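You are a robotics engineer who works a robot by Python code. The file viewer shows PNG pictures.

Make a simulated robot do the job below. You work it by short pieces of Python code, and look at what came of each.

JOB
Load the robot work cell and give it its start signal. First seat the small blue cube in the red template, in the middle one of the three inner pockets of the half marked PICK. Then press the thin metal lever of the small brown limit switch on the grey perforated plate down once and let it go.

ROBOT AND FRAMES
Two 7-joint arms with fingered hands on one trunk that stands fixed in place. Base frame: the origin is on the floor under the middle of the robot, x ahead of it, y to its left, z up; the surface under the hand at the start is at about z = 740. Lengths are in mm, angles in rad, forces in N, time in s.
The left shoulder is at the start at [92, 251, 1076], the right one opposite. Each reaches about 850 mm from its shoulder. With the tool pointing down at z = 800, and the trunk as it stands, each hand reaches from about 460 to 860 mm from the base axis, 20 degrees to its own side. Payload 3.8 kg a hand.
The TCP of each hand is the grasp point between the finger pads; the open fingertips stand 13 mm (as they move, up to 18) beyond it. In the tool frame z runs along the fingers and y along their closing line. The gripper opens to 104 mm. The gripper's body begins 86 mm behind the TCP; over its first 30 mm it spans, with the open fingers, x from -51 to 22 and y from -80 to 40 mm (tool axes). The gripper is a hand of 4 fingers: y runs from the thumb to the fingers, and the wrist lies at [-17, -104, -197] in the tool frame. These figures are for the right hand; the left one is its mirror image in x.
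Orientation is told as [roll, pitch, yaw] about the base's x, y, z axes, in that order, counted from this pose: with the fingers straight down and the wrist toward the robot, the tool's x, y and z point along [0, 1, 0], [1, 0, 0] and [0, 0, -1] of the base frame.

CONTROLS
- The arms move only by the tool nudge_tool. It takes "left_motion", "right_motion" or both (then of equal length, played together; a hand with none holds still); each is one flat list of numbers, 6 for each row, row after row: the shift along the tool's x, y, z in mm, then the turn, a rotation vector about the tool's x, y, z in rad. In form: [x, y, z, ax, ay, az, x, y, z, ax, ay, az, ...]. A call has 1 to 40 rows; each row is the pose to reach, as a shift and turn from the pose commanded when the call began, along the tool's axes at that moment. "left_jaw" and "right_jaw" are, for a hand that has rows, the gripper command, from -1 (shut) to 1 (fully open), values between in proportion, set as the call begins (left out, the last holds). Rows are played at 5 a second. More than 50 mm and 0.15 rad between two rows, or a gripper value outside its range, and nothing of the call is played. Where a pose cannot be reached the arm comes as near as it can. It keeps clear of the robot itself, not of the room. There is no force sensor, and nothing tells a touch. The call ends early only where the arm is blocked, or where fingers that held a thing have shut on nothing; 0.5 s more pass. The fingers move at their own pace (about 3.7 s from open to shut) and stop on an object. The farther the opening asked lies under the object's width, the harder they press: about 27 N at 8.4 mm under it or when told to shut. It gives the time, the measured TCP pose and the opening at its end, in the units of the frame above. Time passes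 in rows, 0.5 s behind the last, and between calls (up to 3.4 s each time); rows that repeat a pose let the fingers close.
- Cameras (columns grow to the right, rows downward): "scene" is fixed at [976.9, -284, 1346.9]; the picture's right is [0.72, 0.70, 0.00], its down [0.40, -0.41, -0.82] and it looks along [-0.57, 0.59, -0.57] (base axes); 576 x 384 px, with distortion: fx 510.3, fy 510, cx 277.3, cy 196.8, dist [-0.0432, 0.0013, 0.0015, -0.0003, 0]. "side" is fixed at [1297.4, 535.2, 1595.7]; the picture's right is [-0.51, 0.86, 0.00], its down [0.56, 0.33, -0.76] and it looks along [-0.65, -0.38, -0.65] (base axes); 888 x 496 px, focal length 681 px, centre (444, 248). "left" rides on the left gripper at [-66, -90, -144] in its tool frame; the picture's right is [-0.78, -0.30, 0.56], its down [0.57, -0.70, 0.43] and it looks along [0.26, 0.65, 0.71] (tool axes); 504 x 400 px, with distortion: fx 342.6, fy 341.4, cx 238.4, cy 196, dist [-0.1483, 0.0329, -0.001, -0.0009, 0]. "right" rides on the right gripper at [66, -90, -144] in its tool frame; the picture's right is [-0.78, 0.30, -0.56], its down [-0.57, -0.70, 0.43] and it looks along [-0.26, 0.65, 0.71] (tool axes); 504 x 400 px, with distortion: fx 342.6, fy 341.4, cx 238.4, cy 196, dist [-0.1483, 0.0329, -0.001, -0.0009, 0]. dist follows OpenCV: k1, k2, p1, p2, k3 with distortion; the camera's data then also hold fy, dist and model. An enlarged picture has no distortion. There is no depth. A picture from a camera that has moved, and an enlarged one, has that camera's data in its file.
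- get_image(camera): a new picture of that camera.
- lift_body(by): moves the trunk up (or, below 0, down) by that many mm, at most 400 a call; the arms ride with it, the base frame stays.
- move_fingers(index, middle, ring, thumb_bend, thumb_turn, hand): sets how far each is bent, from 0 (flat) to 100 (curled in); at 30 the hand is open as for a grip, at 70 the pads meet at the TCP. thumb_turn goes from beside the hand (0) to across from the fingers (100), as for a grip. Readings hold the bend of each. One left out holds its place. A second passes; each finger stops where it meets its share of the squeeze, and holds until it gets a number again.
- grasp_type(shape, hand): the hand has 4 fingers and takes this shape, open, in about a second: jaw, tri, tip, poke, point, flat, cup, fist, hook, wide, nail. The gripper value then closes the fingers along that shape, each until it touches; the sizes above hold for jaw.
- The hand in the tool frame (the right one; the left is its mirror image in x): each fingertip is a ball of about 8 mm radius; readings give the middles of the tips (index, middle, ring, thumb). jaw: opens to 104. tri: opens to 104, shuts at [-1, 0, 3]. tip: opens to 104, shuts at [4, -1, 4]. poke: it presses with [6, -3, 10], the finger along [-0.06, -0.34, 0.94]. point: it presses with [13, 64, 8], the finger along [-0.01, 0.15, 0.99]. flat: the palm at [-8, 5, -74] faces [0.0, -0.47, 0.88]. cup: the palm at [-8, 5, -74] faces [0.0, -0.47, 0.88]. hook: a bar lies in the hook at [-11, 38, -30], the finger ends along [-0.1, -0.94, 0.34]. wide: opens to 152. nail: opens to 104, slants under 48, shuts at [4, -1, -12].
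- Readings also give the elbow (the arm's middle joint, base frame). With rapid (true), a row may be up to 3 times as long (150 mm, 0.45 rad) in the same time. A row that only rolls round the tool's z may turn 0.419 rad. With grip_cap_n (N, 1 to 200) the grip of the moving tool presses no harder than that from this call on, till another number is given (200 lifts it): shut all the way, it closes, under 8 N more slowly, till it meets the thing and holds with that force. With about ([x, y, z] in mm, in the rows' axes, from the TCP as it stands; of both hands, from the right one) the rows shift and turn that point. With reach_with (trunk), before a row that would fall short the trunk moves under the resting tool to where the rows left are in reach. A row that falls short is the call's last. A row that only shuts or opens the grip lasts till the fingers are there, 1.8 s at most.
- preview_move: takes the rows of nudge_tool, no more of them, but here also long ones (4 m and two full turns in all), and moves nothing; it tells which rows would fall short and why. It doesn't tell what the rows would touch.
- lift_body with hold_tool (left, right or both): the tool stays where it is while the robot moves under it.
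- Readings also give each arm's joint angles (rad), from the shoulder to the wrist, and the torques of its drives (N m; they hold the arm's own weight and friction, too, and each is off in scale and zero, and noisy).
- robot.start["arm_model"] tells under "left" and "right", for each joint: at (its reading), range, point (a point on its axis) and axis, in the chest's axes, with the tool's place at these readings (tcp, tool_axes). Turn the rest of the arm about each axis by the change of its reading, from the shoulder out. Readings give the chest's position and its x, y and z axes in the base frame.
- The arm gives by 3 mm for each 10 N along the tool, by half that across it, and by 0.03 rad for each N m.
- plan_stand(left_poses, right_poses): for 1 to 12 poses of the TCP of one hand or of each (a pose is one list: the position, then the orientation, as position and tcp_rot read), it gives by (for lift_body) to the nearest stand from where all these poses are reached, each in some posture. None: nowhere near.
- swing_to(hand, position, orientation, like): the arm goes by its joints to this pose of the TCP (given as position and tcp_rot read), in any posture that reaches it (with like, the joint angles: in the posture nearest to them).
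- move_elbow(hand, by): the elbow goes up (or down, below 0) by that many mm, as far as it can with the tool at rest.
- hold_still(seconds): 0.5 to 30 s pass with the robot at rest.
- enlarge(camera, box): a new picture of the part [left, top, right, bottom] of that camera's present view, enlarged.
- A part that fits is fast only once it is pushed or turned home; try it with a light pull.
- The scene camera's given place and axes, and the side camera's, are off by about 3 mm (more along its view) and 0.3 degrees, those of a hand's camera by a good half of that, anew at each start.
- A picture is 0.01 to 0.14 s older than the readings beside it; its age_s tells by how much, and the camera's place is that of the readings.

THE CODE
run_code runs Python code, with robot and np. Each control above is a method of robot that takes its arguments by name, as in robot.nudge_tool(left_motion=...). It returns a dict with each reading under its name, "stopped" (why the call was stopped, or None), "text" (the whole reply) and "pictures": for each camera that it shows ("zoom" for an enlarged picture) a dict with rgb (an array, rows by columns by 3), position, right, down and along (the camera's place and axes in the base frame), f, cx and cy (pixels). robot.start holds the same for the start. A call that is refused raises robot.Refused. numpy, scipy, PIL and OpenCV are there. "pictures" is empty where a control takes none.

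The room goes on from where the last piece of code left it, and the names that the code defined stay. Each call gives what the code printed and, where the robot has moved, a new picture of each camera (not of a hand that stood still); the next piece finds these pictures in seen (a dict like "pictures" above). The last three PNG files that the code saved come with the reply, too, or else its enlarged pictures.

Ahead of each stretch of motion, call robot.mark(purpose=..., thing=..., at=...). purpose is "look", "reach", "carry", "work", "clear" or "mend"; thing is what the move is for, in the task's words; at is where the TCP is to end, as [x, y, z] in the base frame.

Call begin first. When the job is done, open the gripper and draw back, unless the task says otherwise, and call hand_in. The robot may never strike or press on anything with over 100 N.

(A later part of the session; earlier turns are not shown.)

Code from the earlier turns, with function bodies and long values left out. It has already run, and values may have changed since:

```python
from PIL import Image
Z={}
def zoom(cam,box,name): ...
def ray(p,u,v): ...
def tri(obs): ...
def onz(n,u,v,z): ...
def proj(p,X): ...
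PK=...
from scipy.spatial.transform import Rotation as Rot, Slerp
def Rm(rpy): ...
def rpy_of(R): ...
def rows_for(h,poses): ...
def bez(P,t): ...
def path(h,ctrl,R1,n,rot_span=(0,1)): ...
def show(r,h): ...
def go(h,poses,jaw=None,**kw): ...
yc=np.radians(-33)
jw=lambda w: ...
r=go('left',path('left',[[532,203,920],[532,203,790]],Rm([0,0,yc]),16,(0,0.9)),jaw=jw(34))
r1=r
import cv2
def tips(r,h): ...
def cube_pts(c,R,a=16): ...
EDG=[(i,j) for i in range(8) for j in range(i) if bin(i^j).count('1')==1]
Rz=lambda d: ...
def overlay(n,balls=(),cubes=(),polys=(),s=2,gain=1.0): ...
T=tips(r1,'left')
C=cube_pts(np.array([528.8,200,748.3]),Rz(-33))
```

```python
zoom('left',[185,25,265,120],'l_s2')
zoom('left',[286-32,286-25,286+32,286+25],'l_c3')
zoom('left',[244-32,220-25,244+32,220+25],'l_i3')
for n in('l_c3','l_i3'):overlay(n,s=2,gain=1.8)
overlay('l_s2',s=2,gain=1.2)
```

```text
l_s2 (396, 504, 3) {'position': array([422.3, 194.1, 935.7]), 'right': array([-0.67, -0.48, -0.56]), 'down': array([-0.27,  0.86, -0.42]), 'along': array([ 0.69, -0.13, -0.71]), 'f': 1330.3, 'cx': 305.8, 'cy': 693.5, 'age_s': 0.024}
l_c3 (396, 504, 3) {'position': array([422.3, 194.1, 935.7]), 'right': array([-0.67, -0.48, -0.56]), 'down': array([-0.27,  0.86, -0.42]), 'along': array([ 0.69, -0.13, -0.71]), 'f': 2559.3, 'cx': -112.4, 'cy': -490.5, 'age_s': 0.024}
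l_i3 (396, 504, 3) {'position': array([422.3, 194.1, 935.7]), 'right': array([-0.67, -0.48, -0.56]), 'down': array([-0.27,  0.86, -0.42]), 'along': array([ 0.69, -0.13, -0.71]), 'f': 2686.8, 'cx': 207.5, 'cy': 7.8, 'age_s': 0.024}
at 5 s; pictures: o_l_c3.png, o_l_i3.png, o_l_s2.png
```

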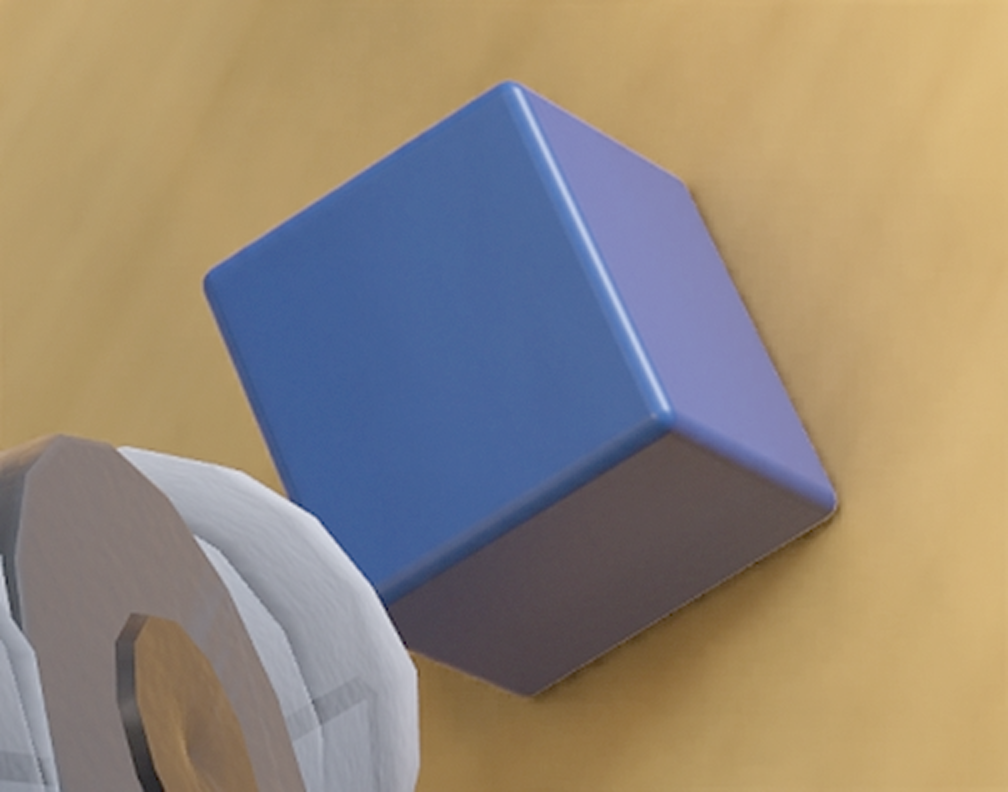

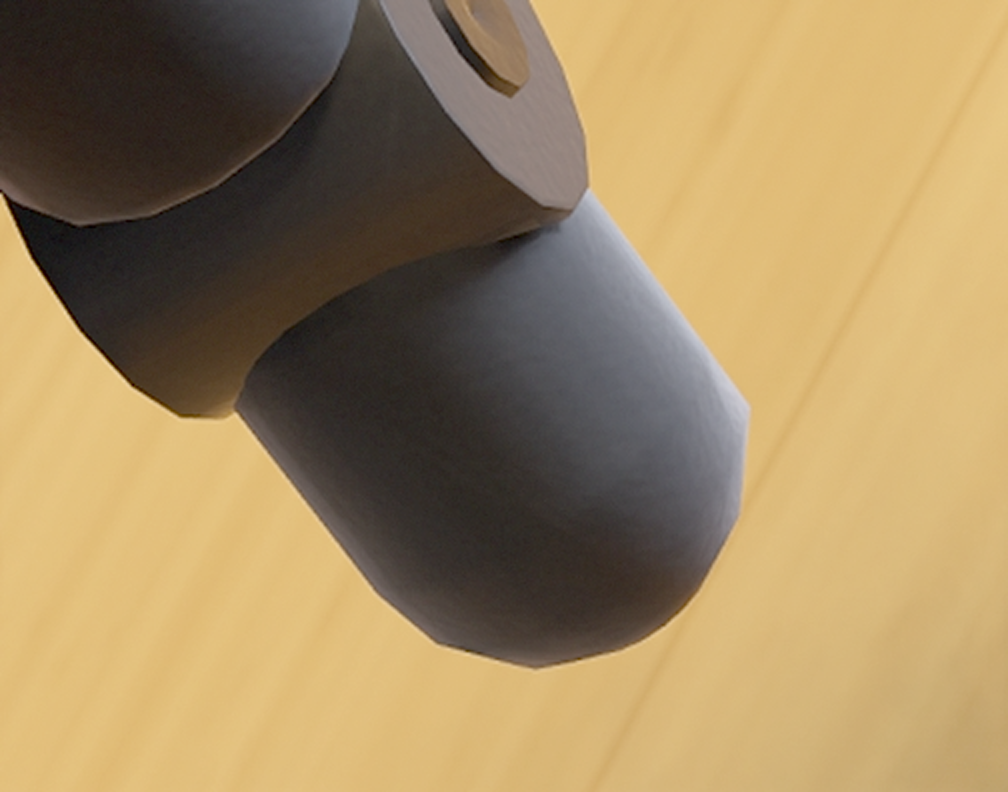

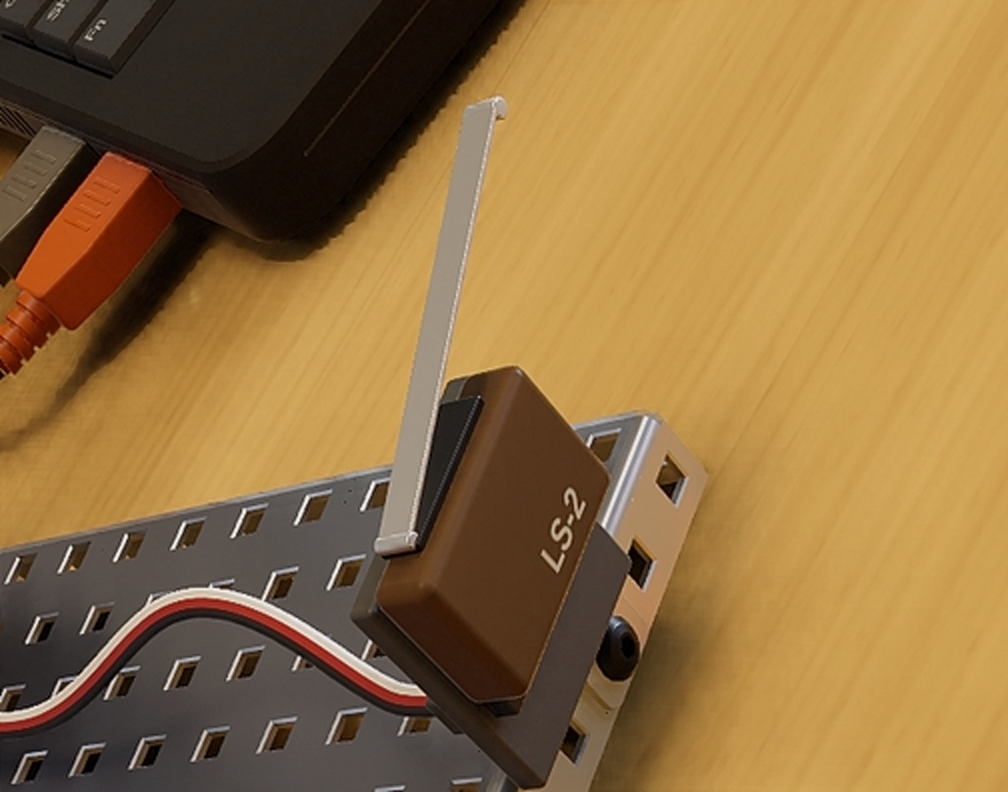

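```python
from scipy.optimize import least_squares
from scipy.spatial import ConvexHull
def blue_contour(n,keep=None,thr=0):
    im=Z[n]['rgb'].astype(float)
    g=cv2.GaussianBlur(im[...,2]-0.75*im[...,0],(0,0),0.8)
    g=cv2.resize(g,None,fx=3,fy=3,interpolation=cv2.INTER_CUBIC)
    m=(g>thr).astype(np.uint8)
    b=cv2.resize(((im[...,2]>1.6*im[...,0]+10)&(im[...,2]>1.3*im[...,1])&(im[...,2]>50)).astype(np.uint8),None,fx=3,fy=3,interpolation=cv2.INTER_NEAREST)
    nl,lab=cv2.connectedComponents(m);k=np.argmax(np.bincount(lab[(b>0)&(m>0)]))
    c=max(cv2.findContours((lab==k).astype(np.uint8),cv2.RETR_EXTERNAL,cv2.CHAIN_APPROX_NONE)[0],key=len)[:,0,:]
    c=(c+0.5)/3
    if keep is not None:c=c[keep(c)]
    return c[np.linspace(0,len(c)-1,60).astype(int)]
def sil_res(p,pts,c,R,a,rr=0.6):
    # signed distance (px) of the pts to the outline of a rounded cube
    q=proj(p,cube_pts(c,R,a-2*rr));h=q[ConvexHull(q).vertices]
    A=h;B=np.roll(h,-1,0);e=B-A
    t=np.clip(((pts[:,None]-A)*e).sum(-1)/(e*e).sum(-1),0,1)
    d=np.linalg.norm(pts[:,None]-A-t[...,None]*e,axis=-1).min(1)
    inside=((e[:,0]*(pts[:,None]-A)[...,1]-e[:,1]*(pts[:,None]-A)[...,0])>0).all(1)
    return np.where(inside,-d,d)-rr*p['f']/((c-p['position'])@p['along'])
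SIL={n:blue_contour(n,thr=-30) for n in('s_c','c_c')}
SIL['l_c']=np.array([(200,111),(250,107.5),(300,104.5),(332,135),(338,180),(343,220),(345,255),(320,283),(260,285),(200,287),(173,262),(165,200),(159,150)])
SIL['l_c3']=np.array([(250,243),(350,179),(450,114),(560,107),(640,155),(720,254),(770,359),(820,463),(780,545),(680,605),(580,665),(490,681),(430,657),(270,450),(225,337)])/2
def corr(p,d):
    q=dict(p);B=np.array([p['right'],p['down'],p['along']]).T
    q['position']=p['position']+B@d[:3];B2=B@Rot.from_rotvec(d[3:]*1e-3).as_matrix()
    q['right'],q['down'],q['along']=B2.T;return q
HP={'l_t':0,'l_c':0,'l_s':0,'l_p':0,'l_c2':1,'l_c3':1,'l_i3':1,'l_s2':1}
def sq(c,yaw,a): return np.array([c+Rz(yaw)@np.array([i,j,0])*a/2 for i,j in((-1,-1),(-1,1),(1,1),(1,-1))])
PKO={'s_p':[0,1,2,3],'c_p':[1,2,3,0],'l_p':[3,0,1,2]}
LT=[('s_s',256,116),('c_s',188,202),('l_s',451,51),('l_s2',243,51.5)]
LH=[('s_s',531,227),('c_s',307,78),('l_s',288,246),('l_s2',198,272)]
def unpack(x):
    return dict(side=x[0:6],scene=x[6:12],left=x[12:18],hp=x[18:30].reshape(2,6),cc=x[30:33],cy=x[33],ca=x[34],pc=x[35:38],py=x[38],pa=x[39],lt=x[40:43],lh=x[43:46])
def cam(n,U):
    if n[0]=='s':return corr(Z[n],U['side'])
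    if n[0]=='c':return corr(Z[n],U['scene'])
    return corr(Z[n],U['left']+(U['hp'][HP[n]] if n in HP else 0))
def res(x):
    U=unpack(x);o=[U['side']/[3,3,5,5,5,5],U['scene']/[3,3,5,5,5,5],U['left']/[1.7,1.7,2.5,3,3,3],(U['hp']/[.4,.4,.4,2,2,2]).ravel()]
    for n,pts in SIL.items(): o.append(sil_res(cam(n,U),pts,U['cc'],Rz(U['cy']),U['ca'])/1.2*np.sqrt(12/len(pts)))
    for n,pts in PK.items(): o.append((proj(cam(n,U),sq(U['pc'],U['py'],U['pa'])[PKO[n]])-pts).ravel()/1.5)
    for key,L in(('lt',LT),('lh',LH)):
        for n,u,v in L:o.append((proj(cam(n,U),U[key])-[u,v])/2.5)
    o.append((proj(corr(Z['l_i3'],U['left']),T[0])-[535/2,450/2])/8)
    o.append([(U['cc'][2]-U['ca']/2-740)/2])
    return np.concatenate(o)
x0=np.r_[np.zeros(30),528,200,748,-33,15.5,691,311,758,13.7,18,666,43,798,655,90,786]
sol=least_squares(res,x0,loss='soft_l1');U=unpack(sol.x);sd=unpack(np.sqrt(np.diag(np.linalg.inv(sol.jac.T@sol.jac))))
print(sol.cost)
for k in U:print(k,np.round(U[k],2),'+-',np.round(sd[k],2))
```

```text
11.657944822939678
side [ 0.73  1.05  2.15 -1.55 -0.86  1.87] +- [2.42 2.66 3.4  2.45 2.07 2.83]
scene [ 0.02  0.86  2.52  1.27 -1.57  1.16] +- [2.06 2.31 2.35 2.71 2.33 2.4 ]
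left [ 1.92  0.77 -0.08 -0.62 -0.42  0.22] +- [0.82 0.85 1.62 2.34 2.46 2.15]
hp [[-0.17  0.07  0.09  0.18 -2.01  0.8 ]
 [ 0.08 -0.23 -0.07  0.37  0.52 -0.63]] +- [[0.44 0.4  0.4  1.62 2.16 1.76]
 [0.4  0.47 0.39 1.84 1.94 1.84]]
cc [528.26 200.02 746.66] +- [1.32 0.92 1.56]
cy -33.13 +- 0.34
ca 15.98 +- 0.06
pc [690.87 311.05 756.1 ] +- [1.51 1.02 1.49]
py 13.42 +- 0.39
pa 17.86 +- 0.12
lt [665.67  43.33 795.86] +- [1.49 1.05 1.43]
lh [654.81  90.6  784.2 ] +- [1.47 1.02 1.45]
at 5 s; pictures: none, as the robot has not moved
```

```python
print('nail',tri([('c_c2',300,264),('s_c2',295,279)]))
PIN=np.array([-4.4,-0.4,3.5])
Rg=Rm([0,0,np.radians(-17.8)])
pg=np.array([528.2,200.2,750.8])-Rg@PIN;print(pg)
robot.mark(purpose='reach',thing='small blue cube',at=pg.round(1).tolist())
r=go('left',path('left',[pg+[0,0,15],pg],Rg,6,(0,0.7)),jaw=jw(27));r2=r
zoom('left',[245-55,265-43,245+55,265+43],'l_g')
zoom('side',[502-50,300-28,502+50,300+28],'s_g')
zoom('scene',[286-39,266-26,286+39,266+26],'c_g')
T2=tips(r2,'left');print(T2)
for n in('l_g','s_g','c_g'):
    Z[n+'k']=cam(n,U);overlay(n+'k',[T2[0],T2[3]],[cube_pts(U['cc'],Rz(U['cy']))],gain=1.5,s=2 if n[0]!='s' else 1)
```

```text
nail (array([552.32, 177.72, 779.84]), array([1.5, 1.5]))
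[529.93 204.27 754.3 ]
t 7.0 stopped None
  position [530.8, 202.7, 753.9]
  tcp_rot [0.0, -0.005, -0.308]
  grip_width 25.7
  shape tip
  bend [60.0, 93.0, 95.0, 60.0, 100.0]
  fingertips [[-8.8, 20.7, 4.8], [10.8, -2.8, -46.1], [29.5, -7.3, -54.3], [0.0, -22.5, 2.3]]
  joint angles [0.75, 0.791, -0.73, 2.098, 0.625, -1.326, 0.606]
  joint torques [10.31, 3.82, 7.62, 4.35, -0.4, 0.61, -0.01]
  elbow [237.0, 465.6, 882.3]
  chest [77.3, 1.4, 1077.5]
  cmd [529.93 204.27 754.3 ] [0.0, 0.0, -0.3107]
l_g (396, 504, 3) {'position': array([425.7, 166.5, 900.3]), 'right': array([-0.52, -0.65, -0.56]), 'down': array([-0.49,  0.76, -0.43]), 'along': array([ 0.7 ,  0.05, -0.71]), 'f': 1524.8, 'cx': 221.4, 'cy': -116.2, 'age_s': 0.05}
s_g (496, 888, 3) {'position': array([1297.4,  535.2, 1595.7]), 'right': array([-0.51,  0.86,  0.  ]), 'down': array([ 0.56,  0.33, -0.76]), 'along': array([-0.65, -0.38, -0.65]), 'f': 6035.0, 'cx': -69.7, 'cy': -212.6, 'age_s': 0.028}
c_g (384, 576, 3) {'position': array([ 976.9, -284. , 1346.9]), 'right': array([0.72, 0.7 , 0.  ]), 'down': array([ 0.4 , -0.41, -0.82]), 'along': array([-0.57,  0.59, -0.57]), 'f': 3758.1, 'cx': 223.7, 'cy': -318.3, 'age_s': 0.053}
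[[547.88 188.03 749.2 ]
 [531.19 213.91 799.99]
 [532.53 233.11 808.16]
 [509.37 209.52 751.49]]
at 7 s; pictures: scene, left, side, o_l_gk.png, o_s_gk.png, o_c_gk.png
```

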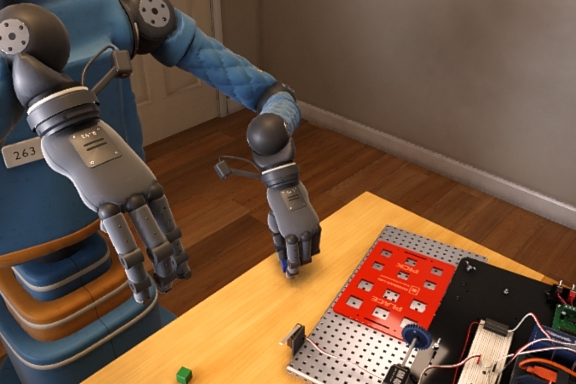

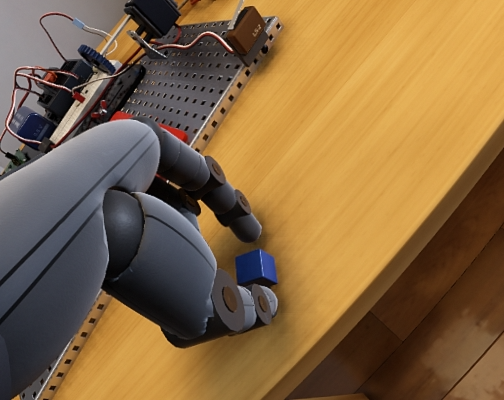

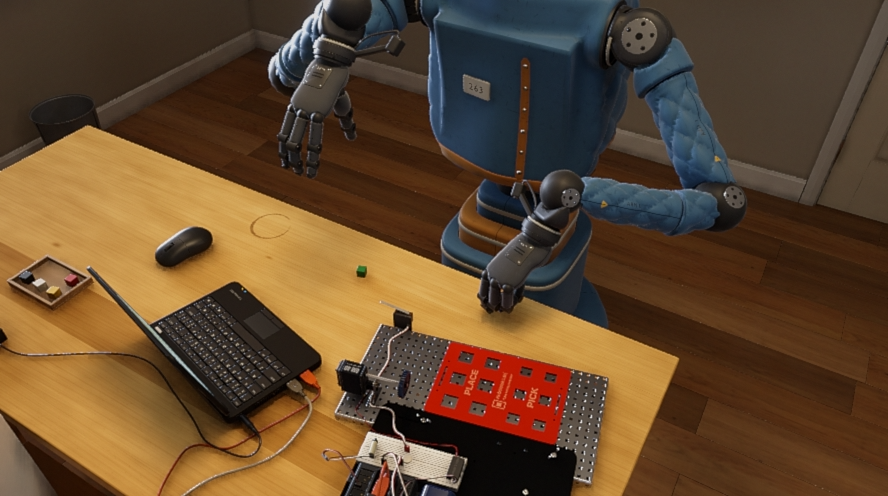

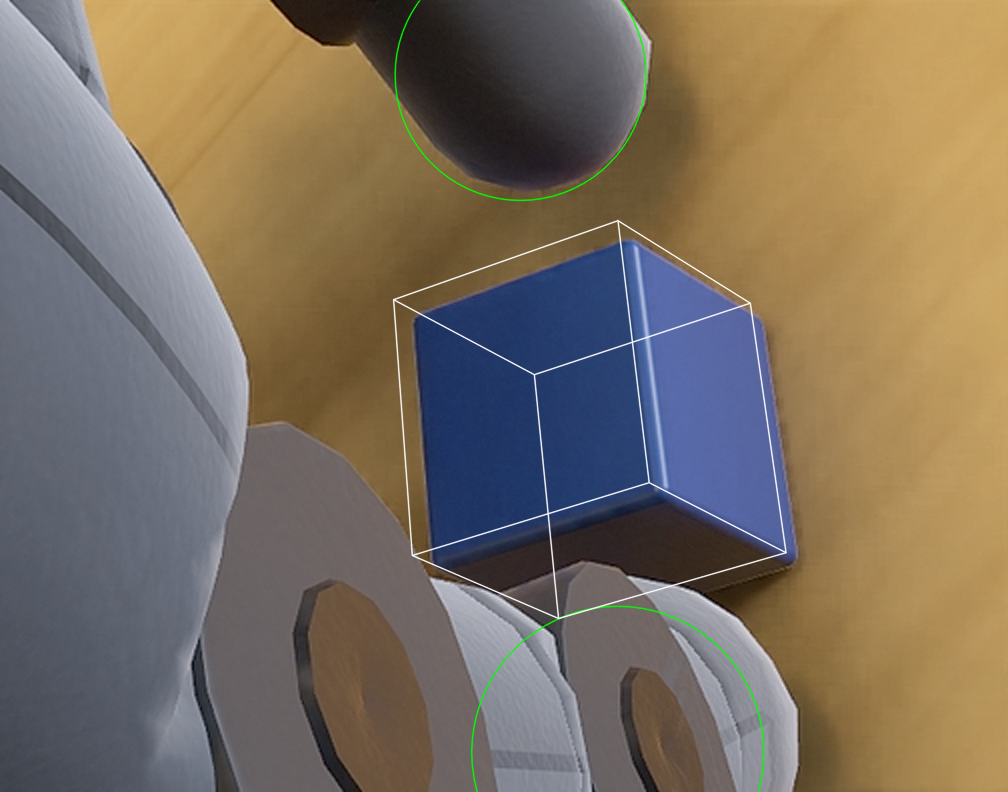

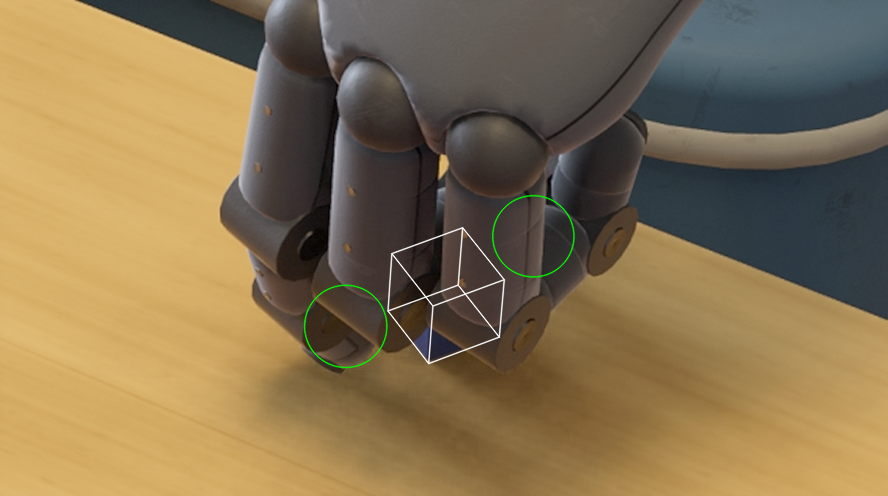

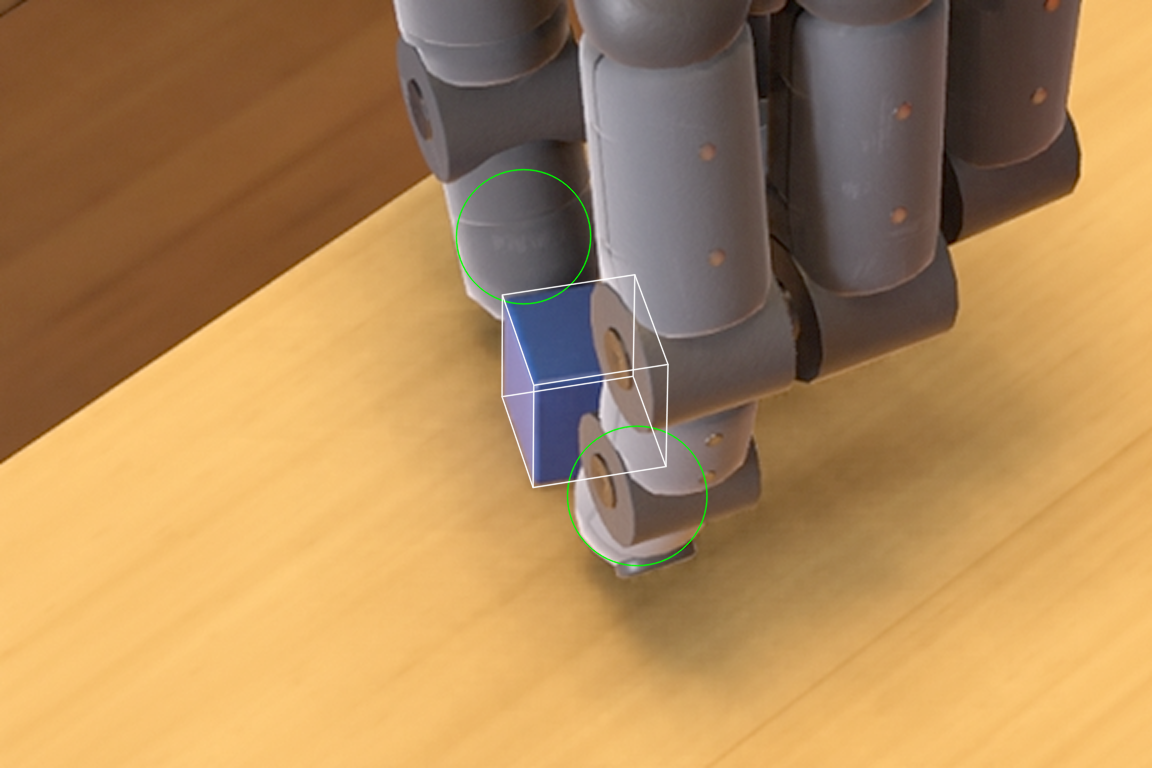

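```python
pg2=pg+np.array([-0.8,0.6,0])
r=go('left',[(pg2,Rg)]*5,jaw=-1,grip_cap_n=7);r3=r
def views(tag,lbox=(245-55,265-43,245+55,265+43),cbox=None,sbox=None):
    out=[]
    for c,pre,b in(('left','l_',lbox),('scene','c_',cbox),('side','s_',sbox)):
        if b is not None:
            Z[pre+tag]=robot.enlarge(camera=c,box=[float(v) for v in b])['pictures']['zoom'];Z[pre+tag+'k']=cam(pre+tag,U);out.append(pre+tag+'k')
    return out
T3=tips(r3,'left');print(T3)
for n in views('g3',cbox=[286-39,266-26,286+39,266+26]): overlay(n,[T3[0],T3[3]],[cube_pts(U['cc'],Rz(U['cy']))],gain=1.5)
```

```text
t 8.9 stopped None
  position [530.9, 202.8, 755.0]
  tcp_rot [0.0, -0.005, -0.308]
  grip_width 10.4
  shape tip
  bend [66.0, 99.0, 100.0, 66.0, 100.0]
  fingertips [[-7.5, 13.1, 3.6], [10.7, -3.3, -55.2], [30.0, -6.0, -62.7], [1.1, -14.1, 3.6]]
  joint angles [0.749, 0.792, -0.728, 2.101, 0.627, -1.328, 0.606]
  joint torques [10.46, 3.82, 7.55, 4.22, -0.32, 0.62, -0.07]
  elbow [238.2, 469.3, 882.0]
  chest [77.2, 1.4, 1077.5]
  cmd [529.13 204.87 754.3 ] [0.0, 0.0, -0.3107]
[[541.13 191.68 751.47]
 [530.74 214.08 810.18]
 [533.98 233.3  817.67]
 [517.81 208.12 751.33]]
at 9 s; pictures: scene, left, side, o_l_g3k.png, o_c_g3k.png
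```

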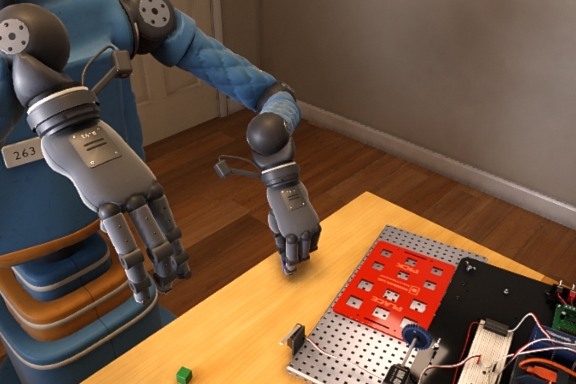

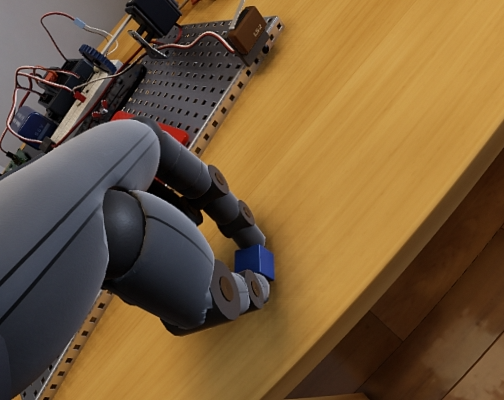

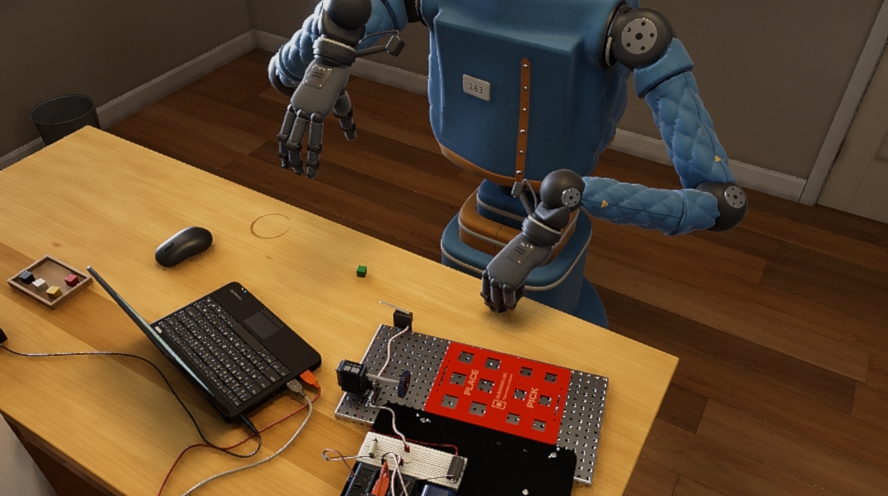

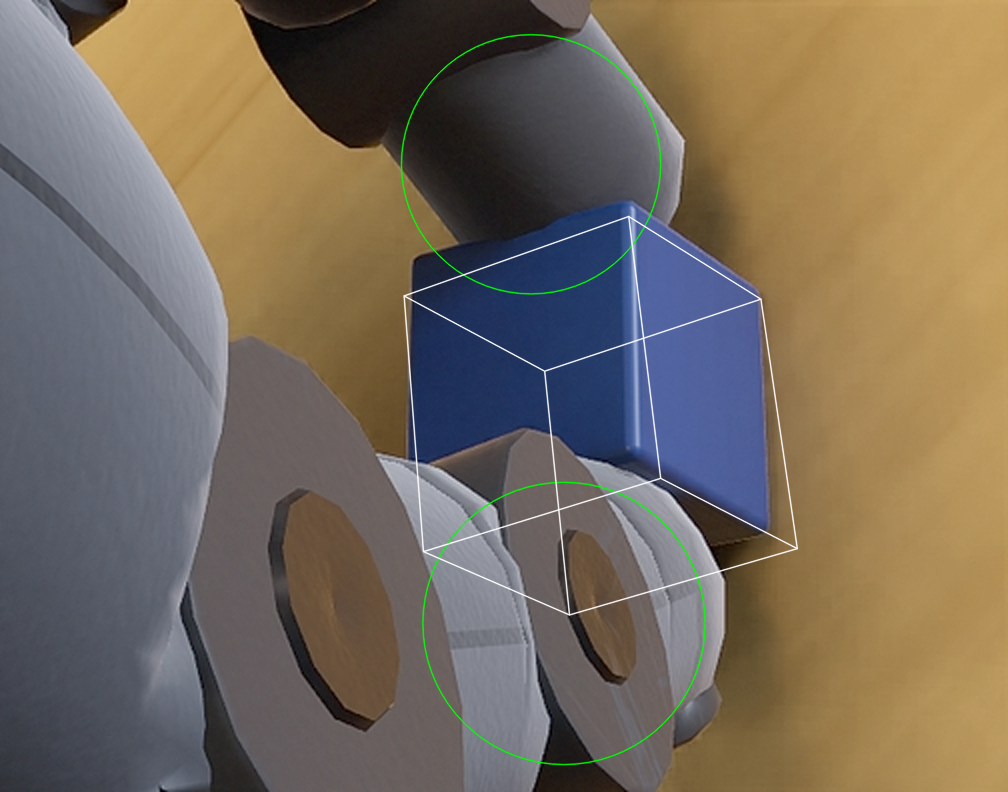

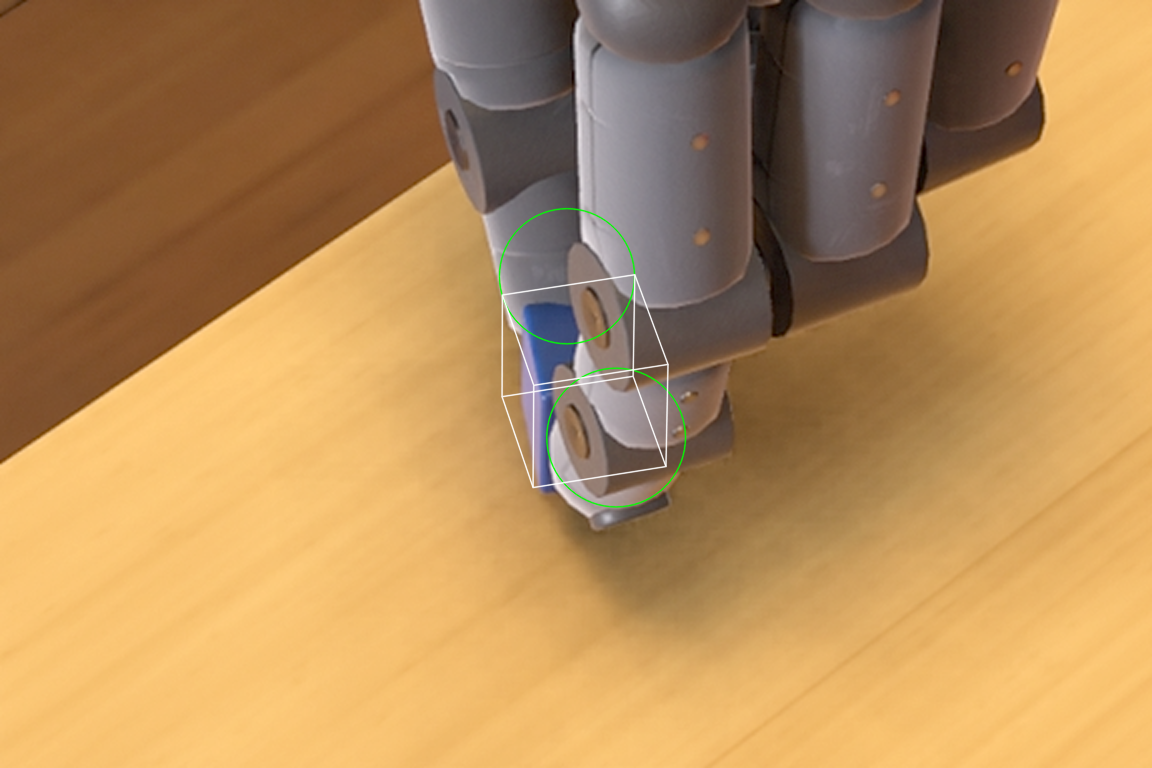

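```python
from scipy.ndimage import map_coordinates
def edge_pts(n,segs,m=12,w=5):
    # segs: rough segments in the 2x overlay; refined to the strongest colour step
    im=cv2.GaussianBlur(255*(Z[n]['rgb']/255.)**(1/1.5),(0,0),0.7);out=[]
    for a,b in segs:
        a=np.array(a)/2;b=np.array(b)/2;e=(b-a)/np.linalg.norm(b-a);nn=np.array([-e[1],e[0]]);P=[]
        for t in np.linspace(0,1,m):
            c=a+(b-a)*t;s=np.arange(-w,w+.01,.25)
            v=sum(np.stack([map_coordinates(im[...,k],[c[1]+o*e[1]+s*nn[1]-.5,c[0]+o*e[0]+s*nn[0]-.5],order=1) for k in range(3)],-1) for o in(-1.5,0,1.5))
            g=np.linalg.norm(v[4:]-v[:-4],axis=1)**4;P.append(c+nn*(g@s[2:-2])/g.sum())
        out.append(np.array(P))
    return out
def fit_cube(obs,c0,R_0,sig_c=3,sig_r=0.2):
    def f(x):
        R=Rot.from_rotvec(x[3:]).as_matrix()@R_0
        return np.concatenate([sil_res(Z[n],p,c0+x[:3],R,16)/s for n,p,s in obs]+[x[:3]/sig_c,x[3:]/sig_r])
    s=least_squares(f,np.zeros(6),loss='soft_l1',x_scale=[1,1,1,.05,.05,.05]);R=Rot.from_rotvec(s.x[3:]).as_matrix()@R_0
    print('cube',c0+s.x[:3],'rpy deg',Rot.from_matrix(R).as_euler('xyz',degrees=True),'rms',np.sqrt(np.mean(s.fun**2)),'sd',np.sqrt(np.diag(np.linalg.inv(s.jac.T@s.jac)))*[1,1,1,57,57,57])
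    return c0+s.x[:3],R
E=np.vstack(edge_pts('l_g3k',[((425,254),(460,246)),((585,212),(615,204)),((645,210),(750,287)),((762,310),(770,515)),((412,270),(407,445)),((720,545),(755,537))]))
E2=np.vstack(edge_pts('c_g3k',[((524,315),(522,395)),((524,420),(534,480)),((532,304),(565,303))],m=6,w=3))
c3,R3=fit_cube([('l_g3k',E,0.7),('c_g3k',E2,1.5)],U['cc'],Rz(-40))
Rt=Rm(r3['left_tcp_rot']);print('in tool',Rt.T@(c3-r3['left_position']));print('tips in cube',(T3[[0,3]]-c3)@R3)
for n in('l_g3k','c_g3k'): overlay(n,[],[cube_pts(c3,R3)],gain=1.5)
```

```text
cube [530.68 199.59 745.78] rpy deg [ -0.23   2.97 -37.78] rms 0.6508415750069095 sd [0.11 0.03 0.15 0.3  0.35 0.22]
in tool [-3.13  0.72  9.22]
tips in cube [[ 12.79   0.13   6.36]
 [-15.66  -1.16   4.74]]
at 9 s; pictures: o_l_g3k.png, o_c_g3k.png
```

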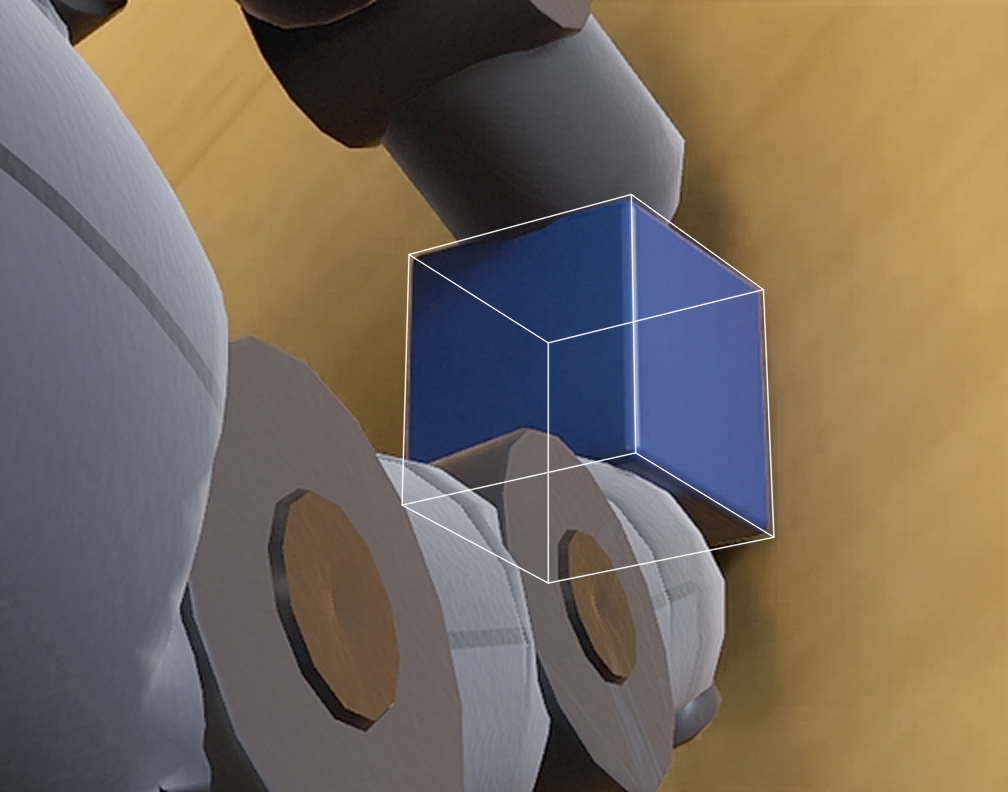

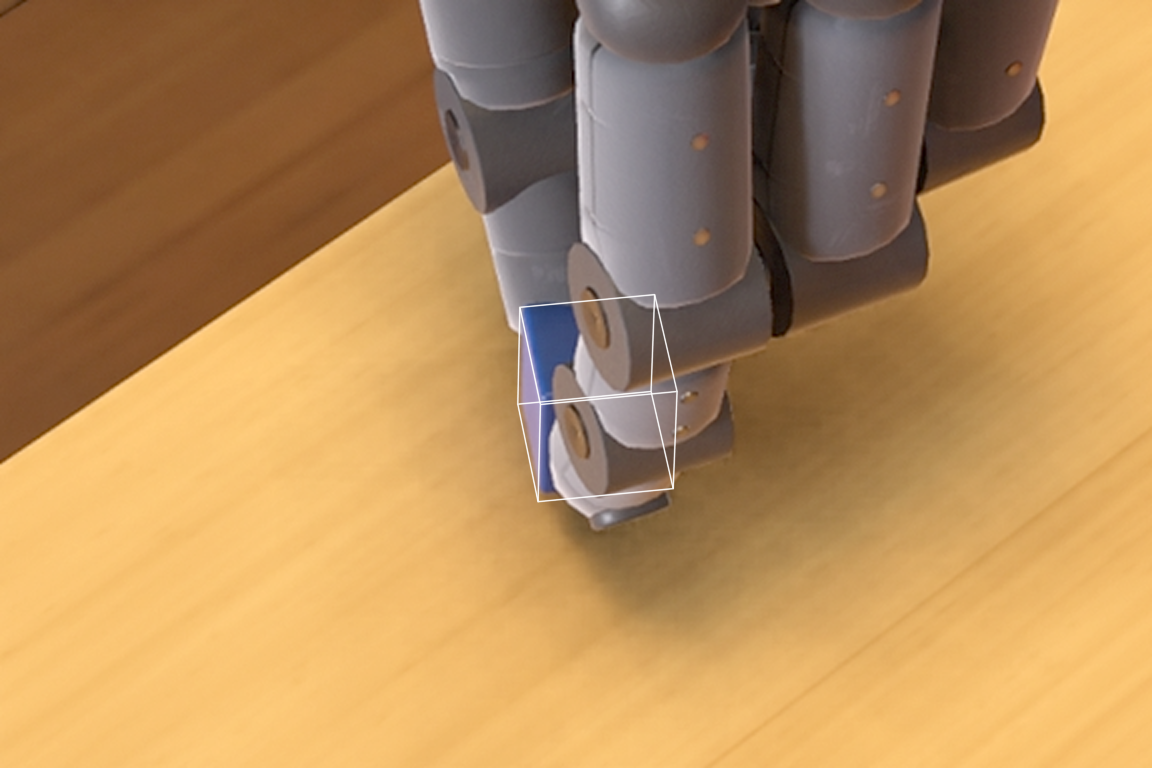

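```python
CIN=np.array([-3.6,0.1,8.5])
Rp=Rm([0,0,np.radians(33.5)])
ph=np.array([690.9,311.0,756.1+8+11])-Rp@CIN;print(ph)
pp=path('left',[pg2+[0,0,95],ph+[0,0,70],ph],Rp,18,(0.06,0.94))
print(robot.preview_move(left_motion=rows_for('left',pp+[(ph+[3,3,-18],Rm([0,0,np.radians(38)]))]))['text'])
print(np.array([p for p,_ in pp]))
```

```text
[688.83 313.95 783.6 ]
every row is in reach
left fingertips at the last pose, as now bent (base frame): [[708.0, 317.0, 763.0], [684.0, 322.0, 822.0], [669.0, 335.0, 830.0], [681.0, 307.0, 764.0]]
[[529.16 204.89 756.58]
 [529.59 205.19 763.03]
 [531.37 206.4  772.95]
 [535.72 209.37 785.14]
 [543.56 214.73 797.89]
 [554.92 222.49 809.5 ]
 [569.1  232.17 818.93]
 [585.19 243.16 825.76]
 [602.33 254.87 829.93]
 [619.78 266.78 831.46]
 [636.81 278.41 830.37]
 [652.7  289.27 826.66]
 [666.63 298.78 820.36]
 [677.63 306.3  811.69]
 [684.74 311.15 801.61]
 [687.96 313.35 792.27]
 [688.77 313.91 785.88]
 [688.83 313.95 783.6 ]]
at 9 s; pictures: scene, side
```

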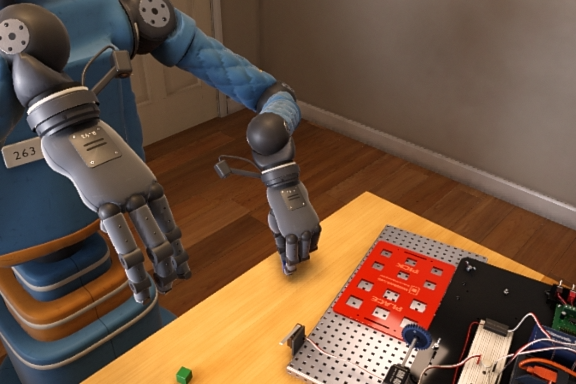

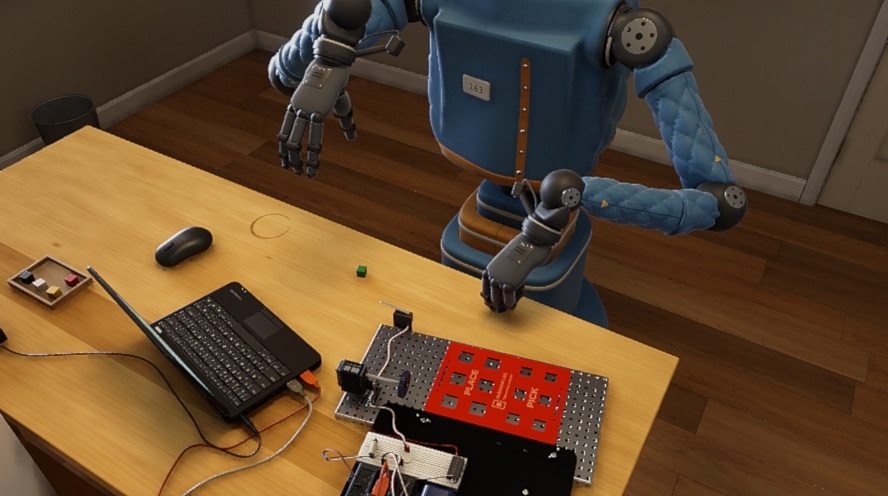

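```python
robot.mark(purpose='carry',thing='small blue cube',at=[688.8,314,769])
r=go('left',pp);r4=r
T4=tips(r4,'left');Rt=Rm(r4['left_tcp_rot']);c4=r4['left_position']+Rt@CIN
for n in views('h4',lbox=[265-60,270-47,265+60,270+47],cbox=[402-36,268-24,402+36,268+24],sbox=[520-50,385-28,520+50,385+28]): overlay(n,[],[],[sq(U['pc'],U['py'],U['pa'])],gain=1.5,s=2 if n[0]!='s' else 1)
```

```text
t 12.8 stopped None
  position [689.1, 312.3, 787.2]
  tcp_rot [-0.002, -0.006, 0.585]
  grip_width 10.4
  shape tip
  bend [66.0, 100.0, 100.0, 66.0, 100.0]
  fingertips [[-7.5, 13.1, 3.6], [10.9, -1.4, -58.3], [30.1, -5.4, -63.3], [1.1, -14.1, 3.6]]
  joint angles [1.073, 0.527, -0.698, 1.445, 0.312, -1.566, 1.031]
  joint torques [15.37, 2.53, 6.6, 4.94, -0.6, 0.53, -0.01]
  elbow [327.4, 395.5, 909.8]
  chest [78.4, 0.9, 1078.6]
  cmd [688.83 313.95 783.6 ] [0.0, 0.0, 0.5847]
at 13 s; pictures: scene, left, side, o_l_h4k.png, o_c_h4k.png, o_s_h4k.png
```

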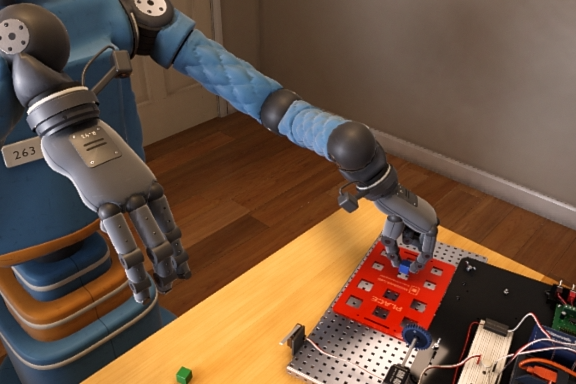

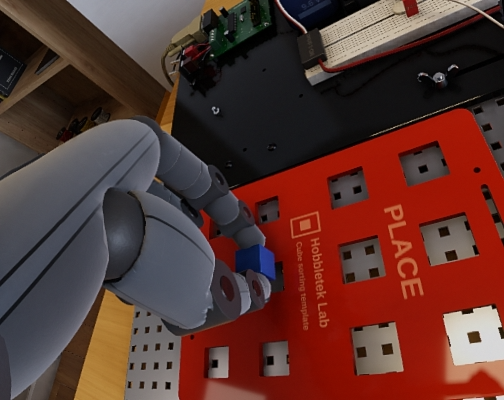

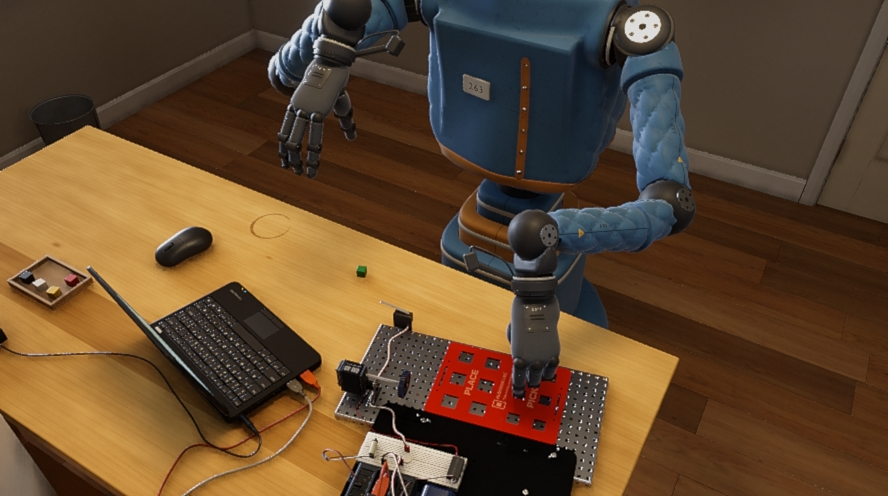

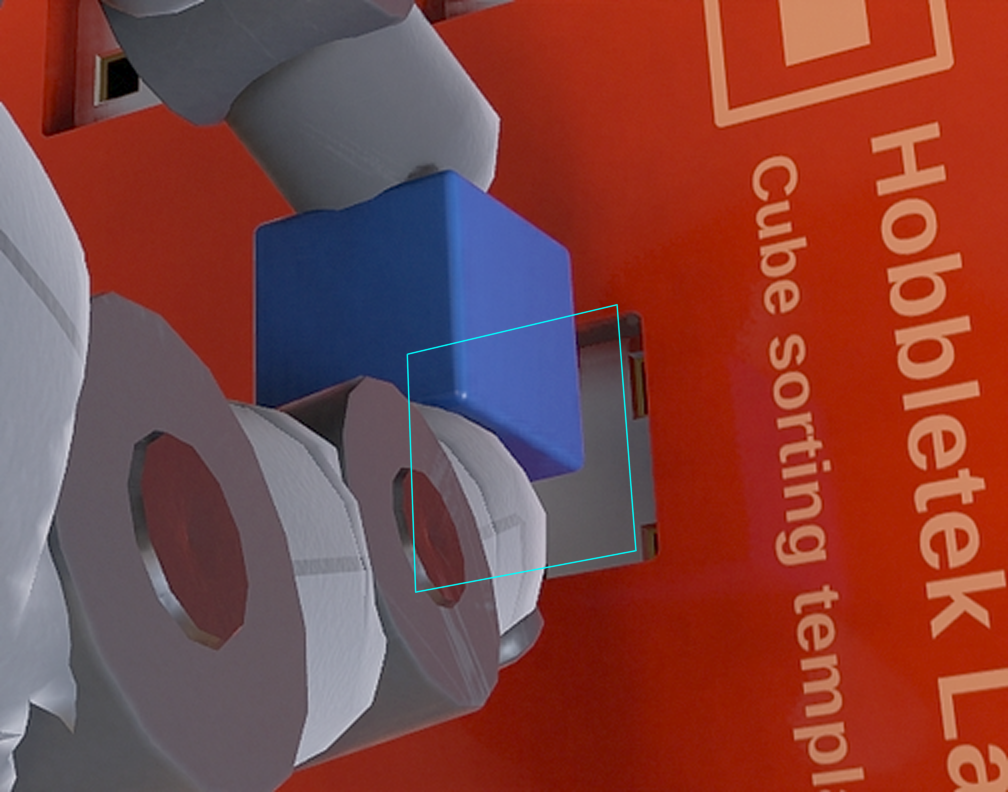

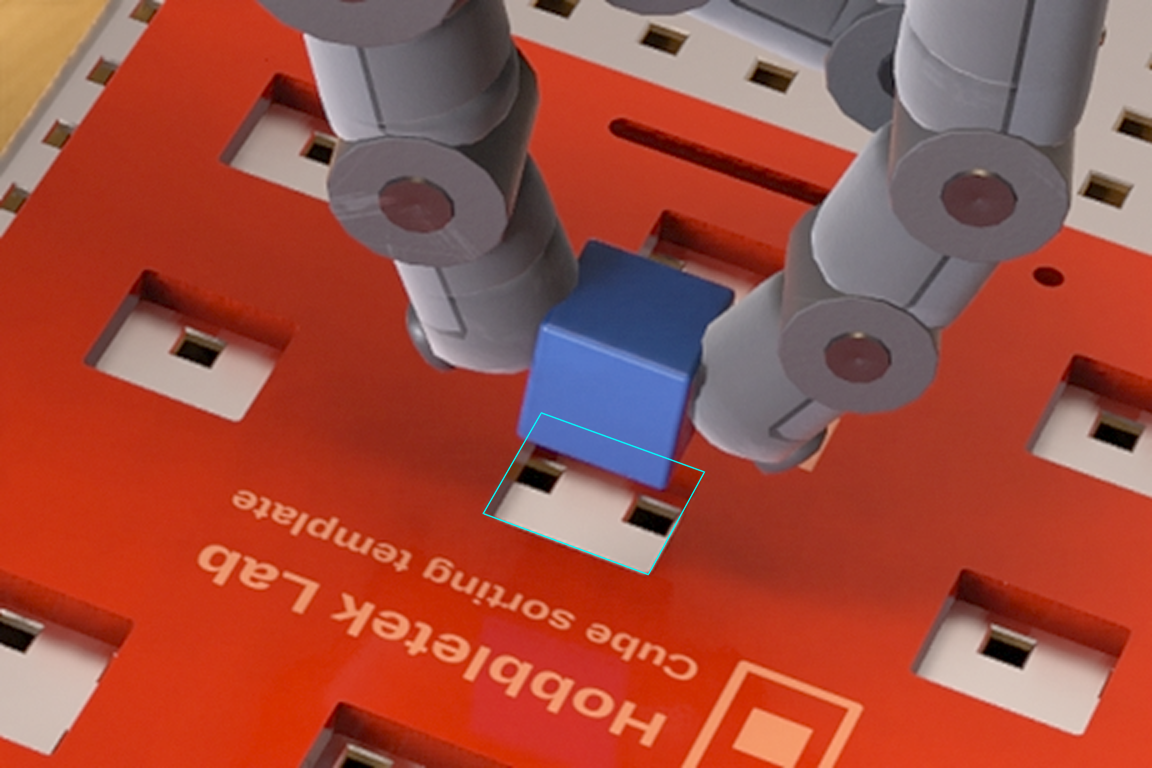

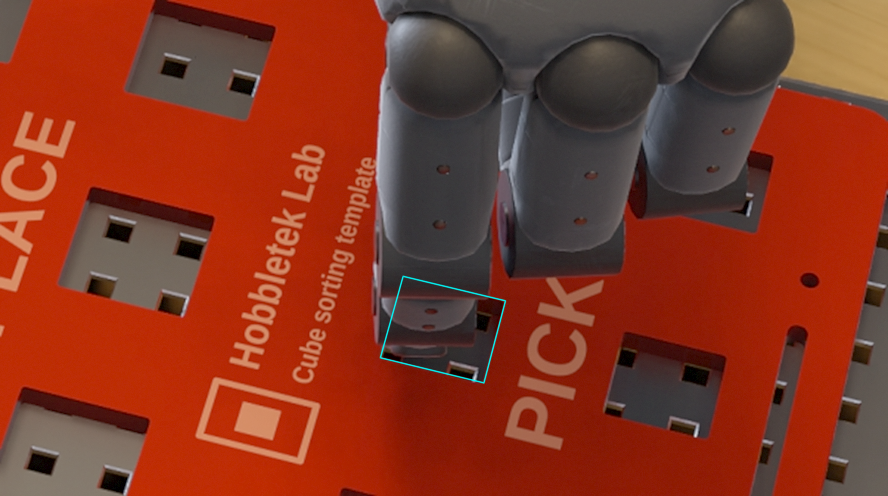

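```python
Z['s_tk']=cam('s_t',U);Z['c_tk']=cam('c_t',U);Z['l_tk']=cam('l_t',U)
cs=[(296,123),(265,205),(232,292),(397,148),(369,231),(340,319),(524,179),(500,264),(475,358),(618,201),(597,289),(574,383)]
L=np.array([(onz('s_tk',u,v,U['pc'][2])-U['pc'])@Rz(U['py']) for u,v in cs]);print(L[:,:2])
Z['l_w4']=robot.enlarge(camera='left',box=[195,130,495,385])['pictures']['zoom'];Z['l_w4k']=cam('l_w4',U)
POCK=[(l[0],l[1],22.5 if i<6 else 18) for i,l in enumerate(L)]
def pock_polys(P=None): return [sq(U['pc']+Rz(U['py'])@[x,y,0],U['py'],a) for x,y,a in (P or POCK)]
for n in('l_w4k','c_tk'):overlay(n,polys=pock_polys(),gain=1.3)
overlay('s_tk',polys=pock_polys(),gain=1.3,s=1)
```

```text
[[-45.89 -96.86]
 [ -0.99 -97.35]
 [ 43.82 -97.88]
 [-45.14 -53.41]
 [ -0.53 -53.92]
 [ 43.84 -54.17]
 [-44.43   0.02]
 [  0.15  -0.35]
 [ 46.22  -0.17]
 [-44.39  38.69]
 [  0.9   38.55]
 [ 46.33  38.2 ]]
at 13 s; pictures: o_l_w4k.png, o_c_tk.png, o_s_tk.png
```

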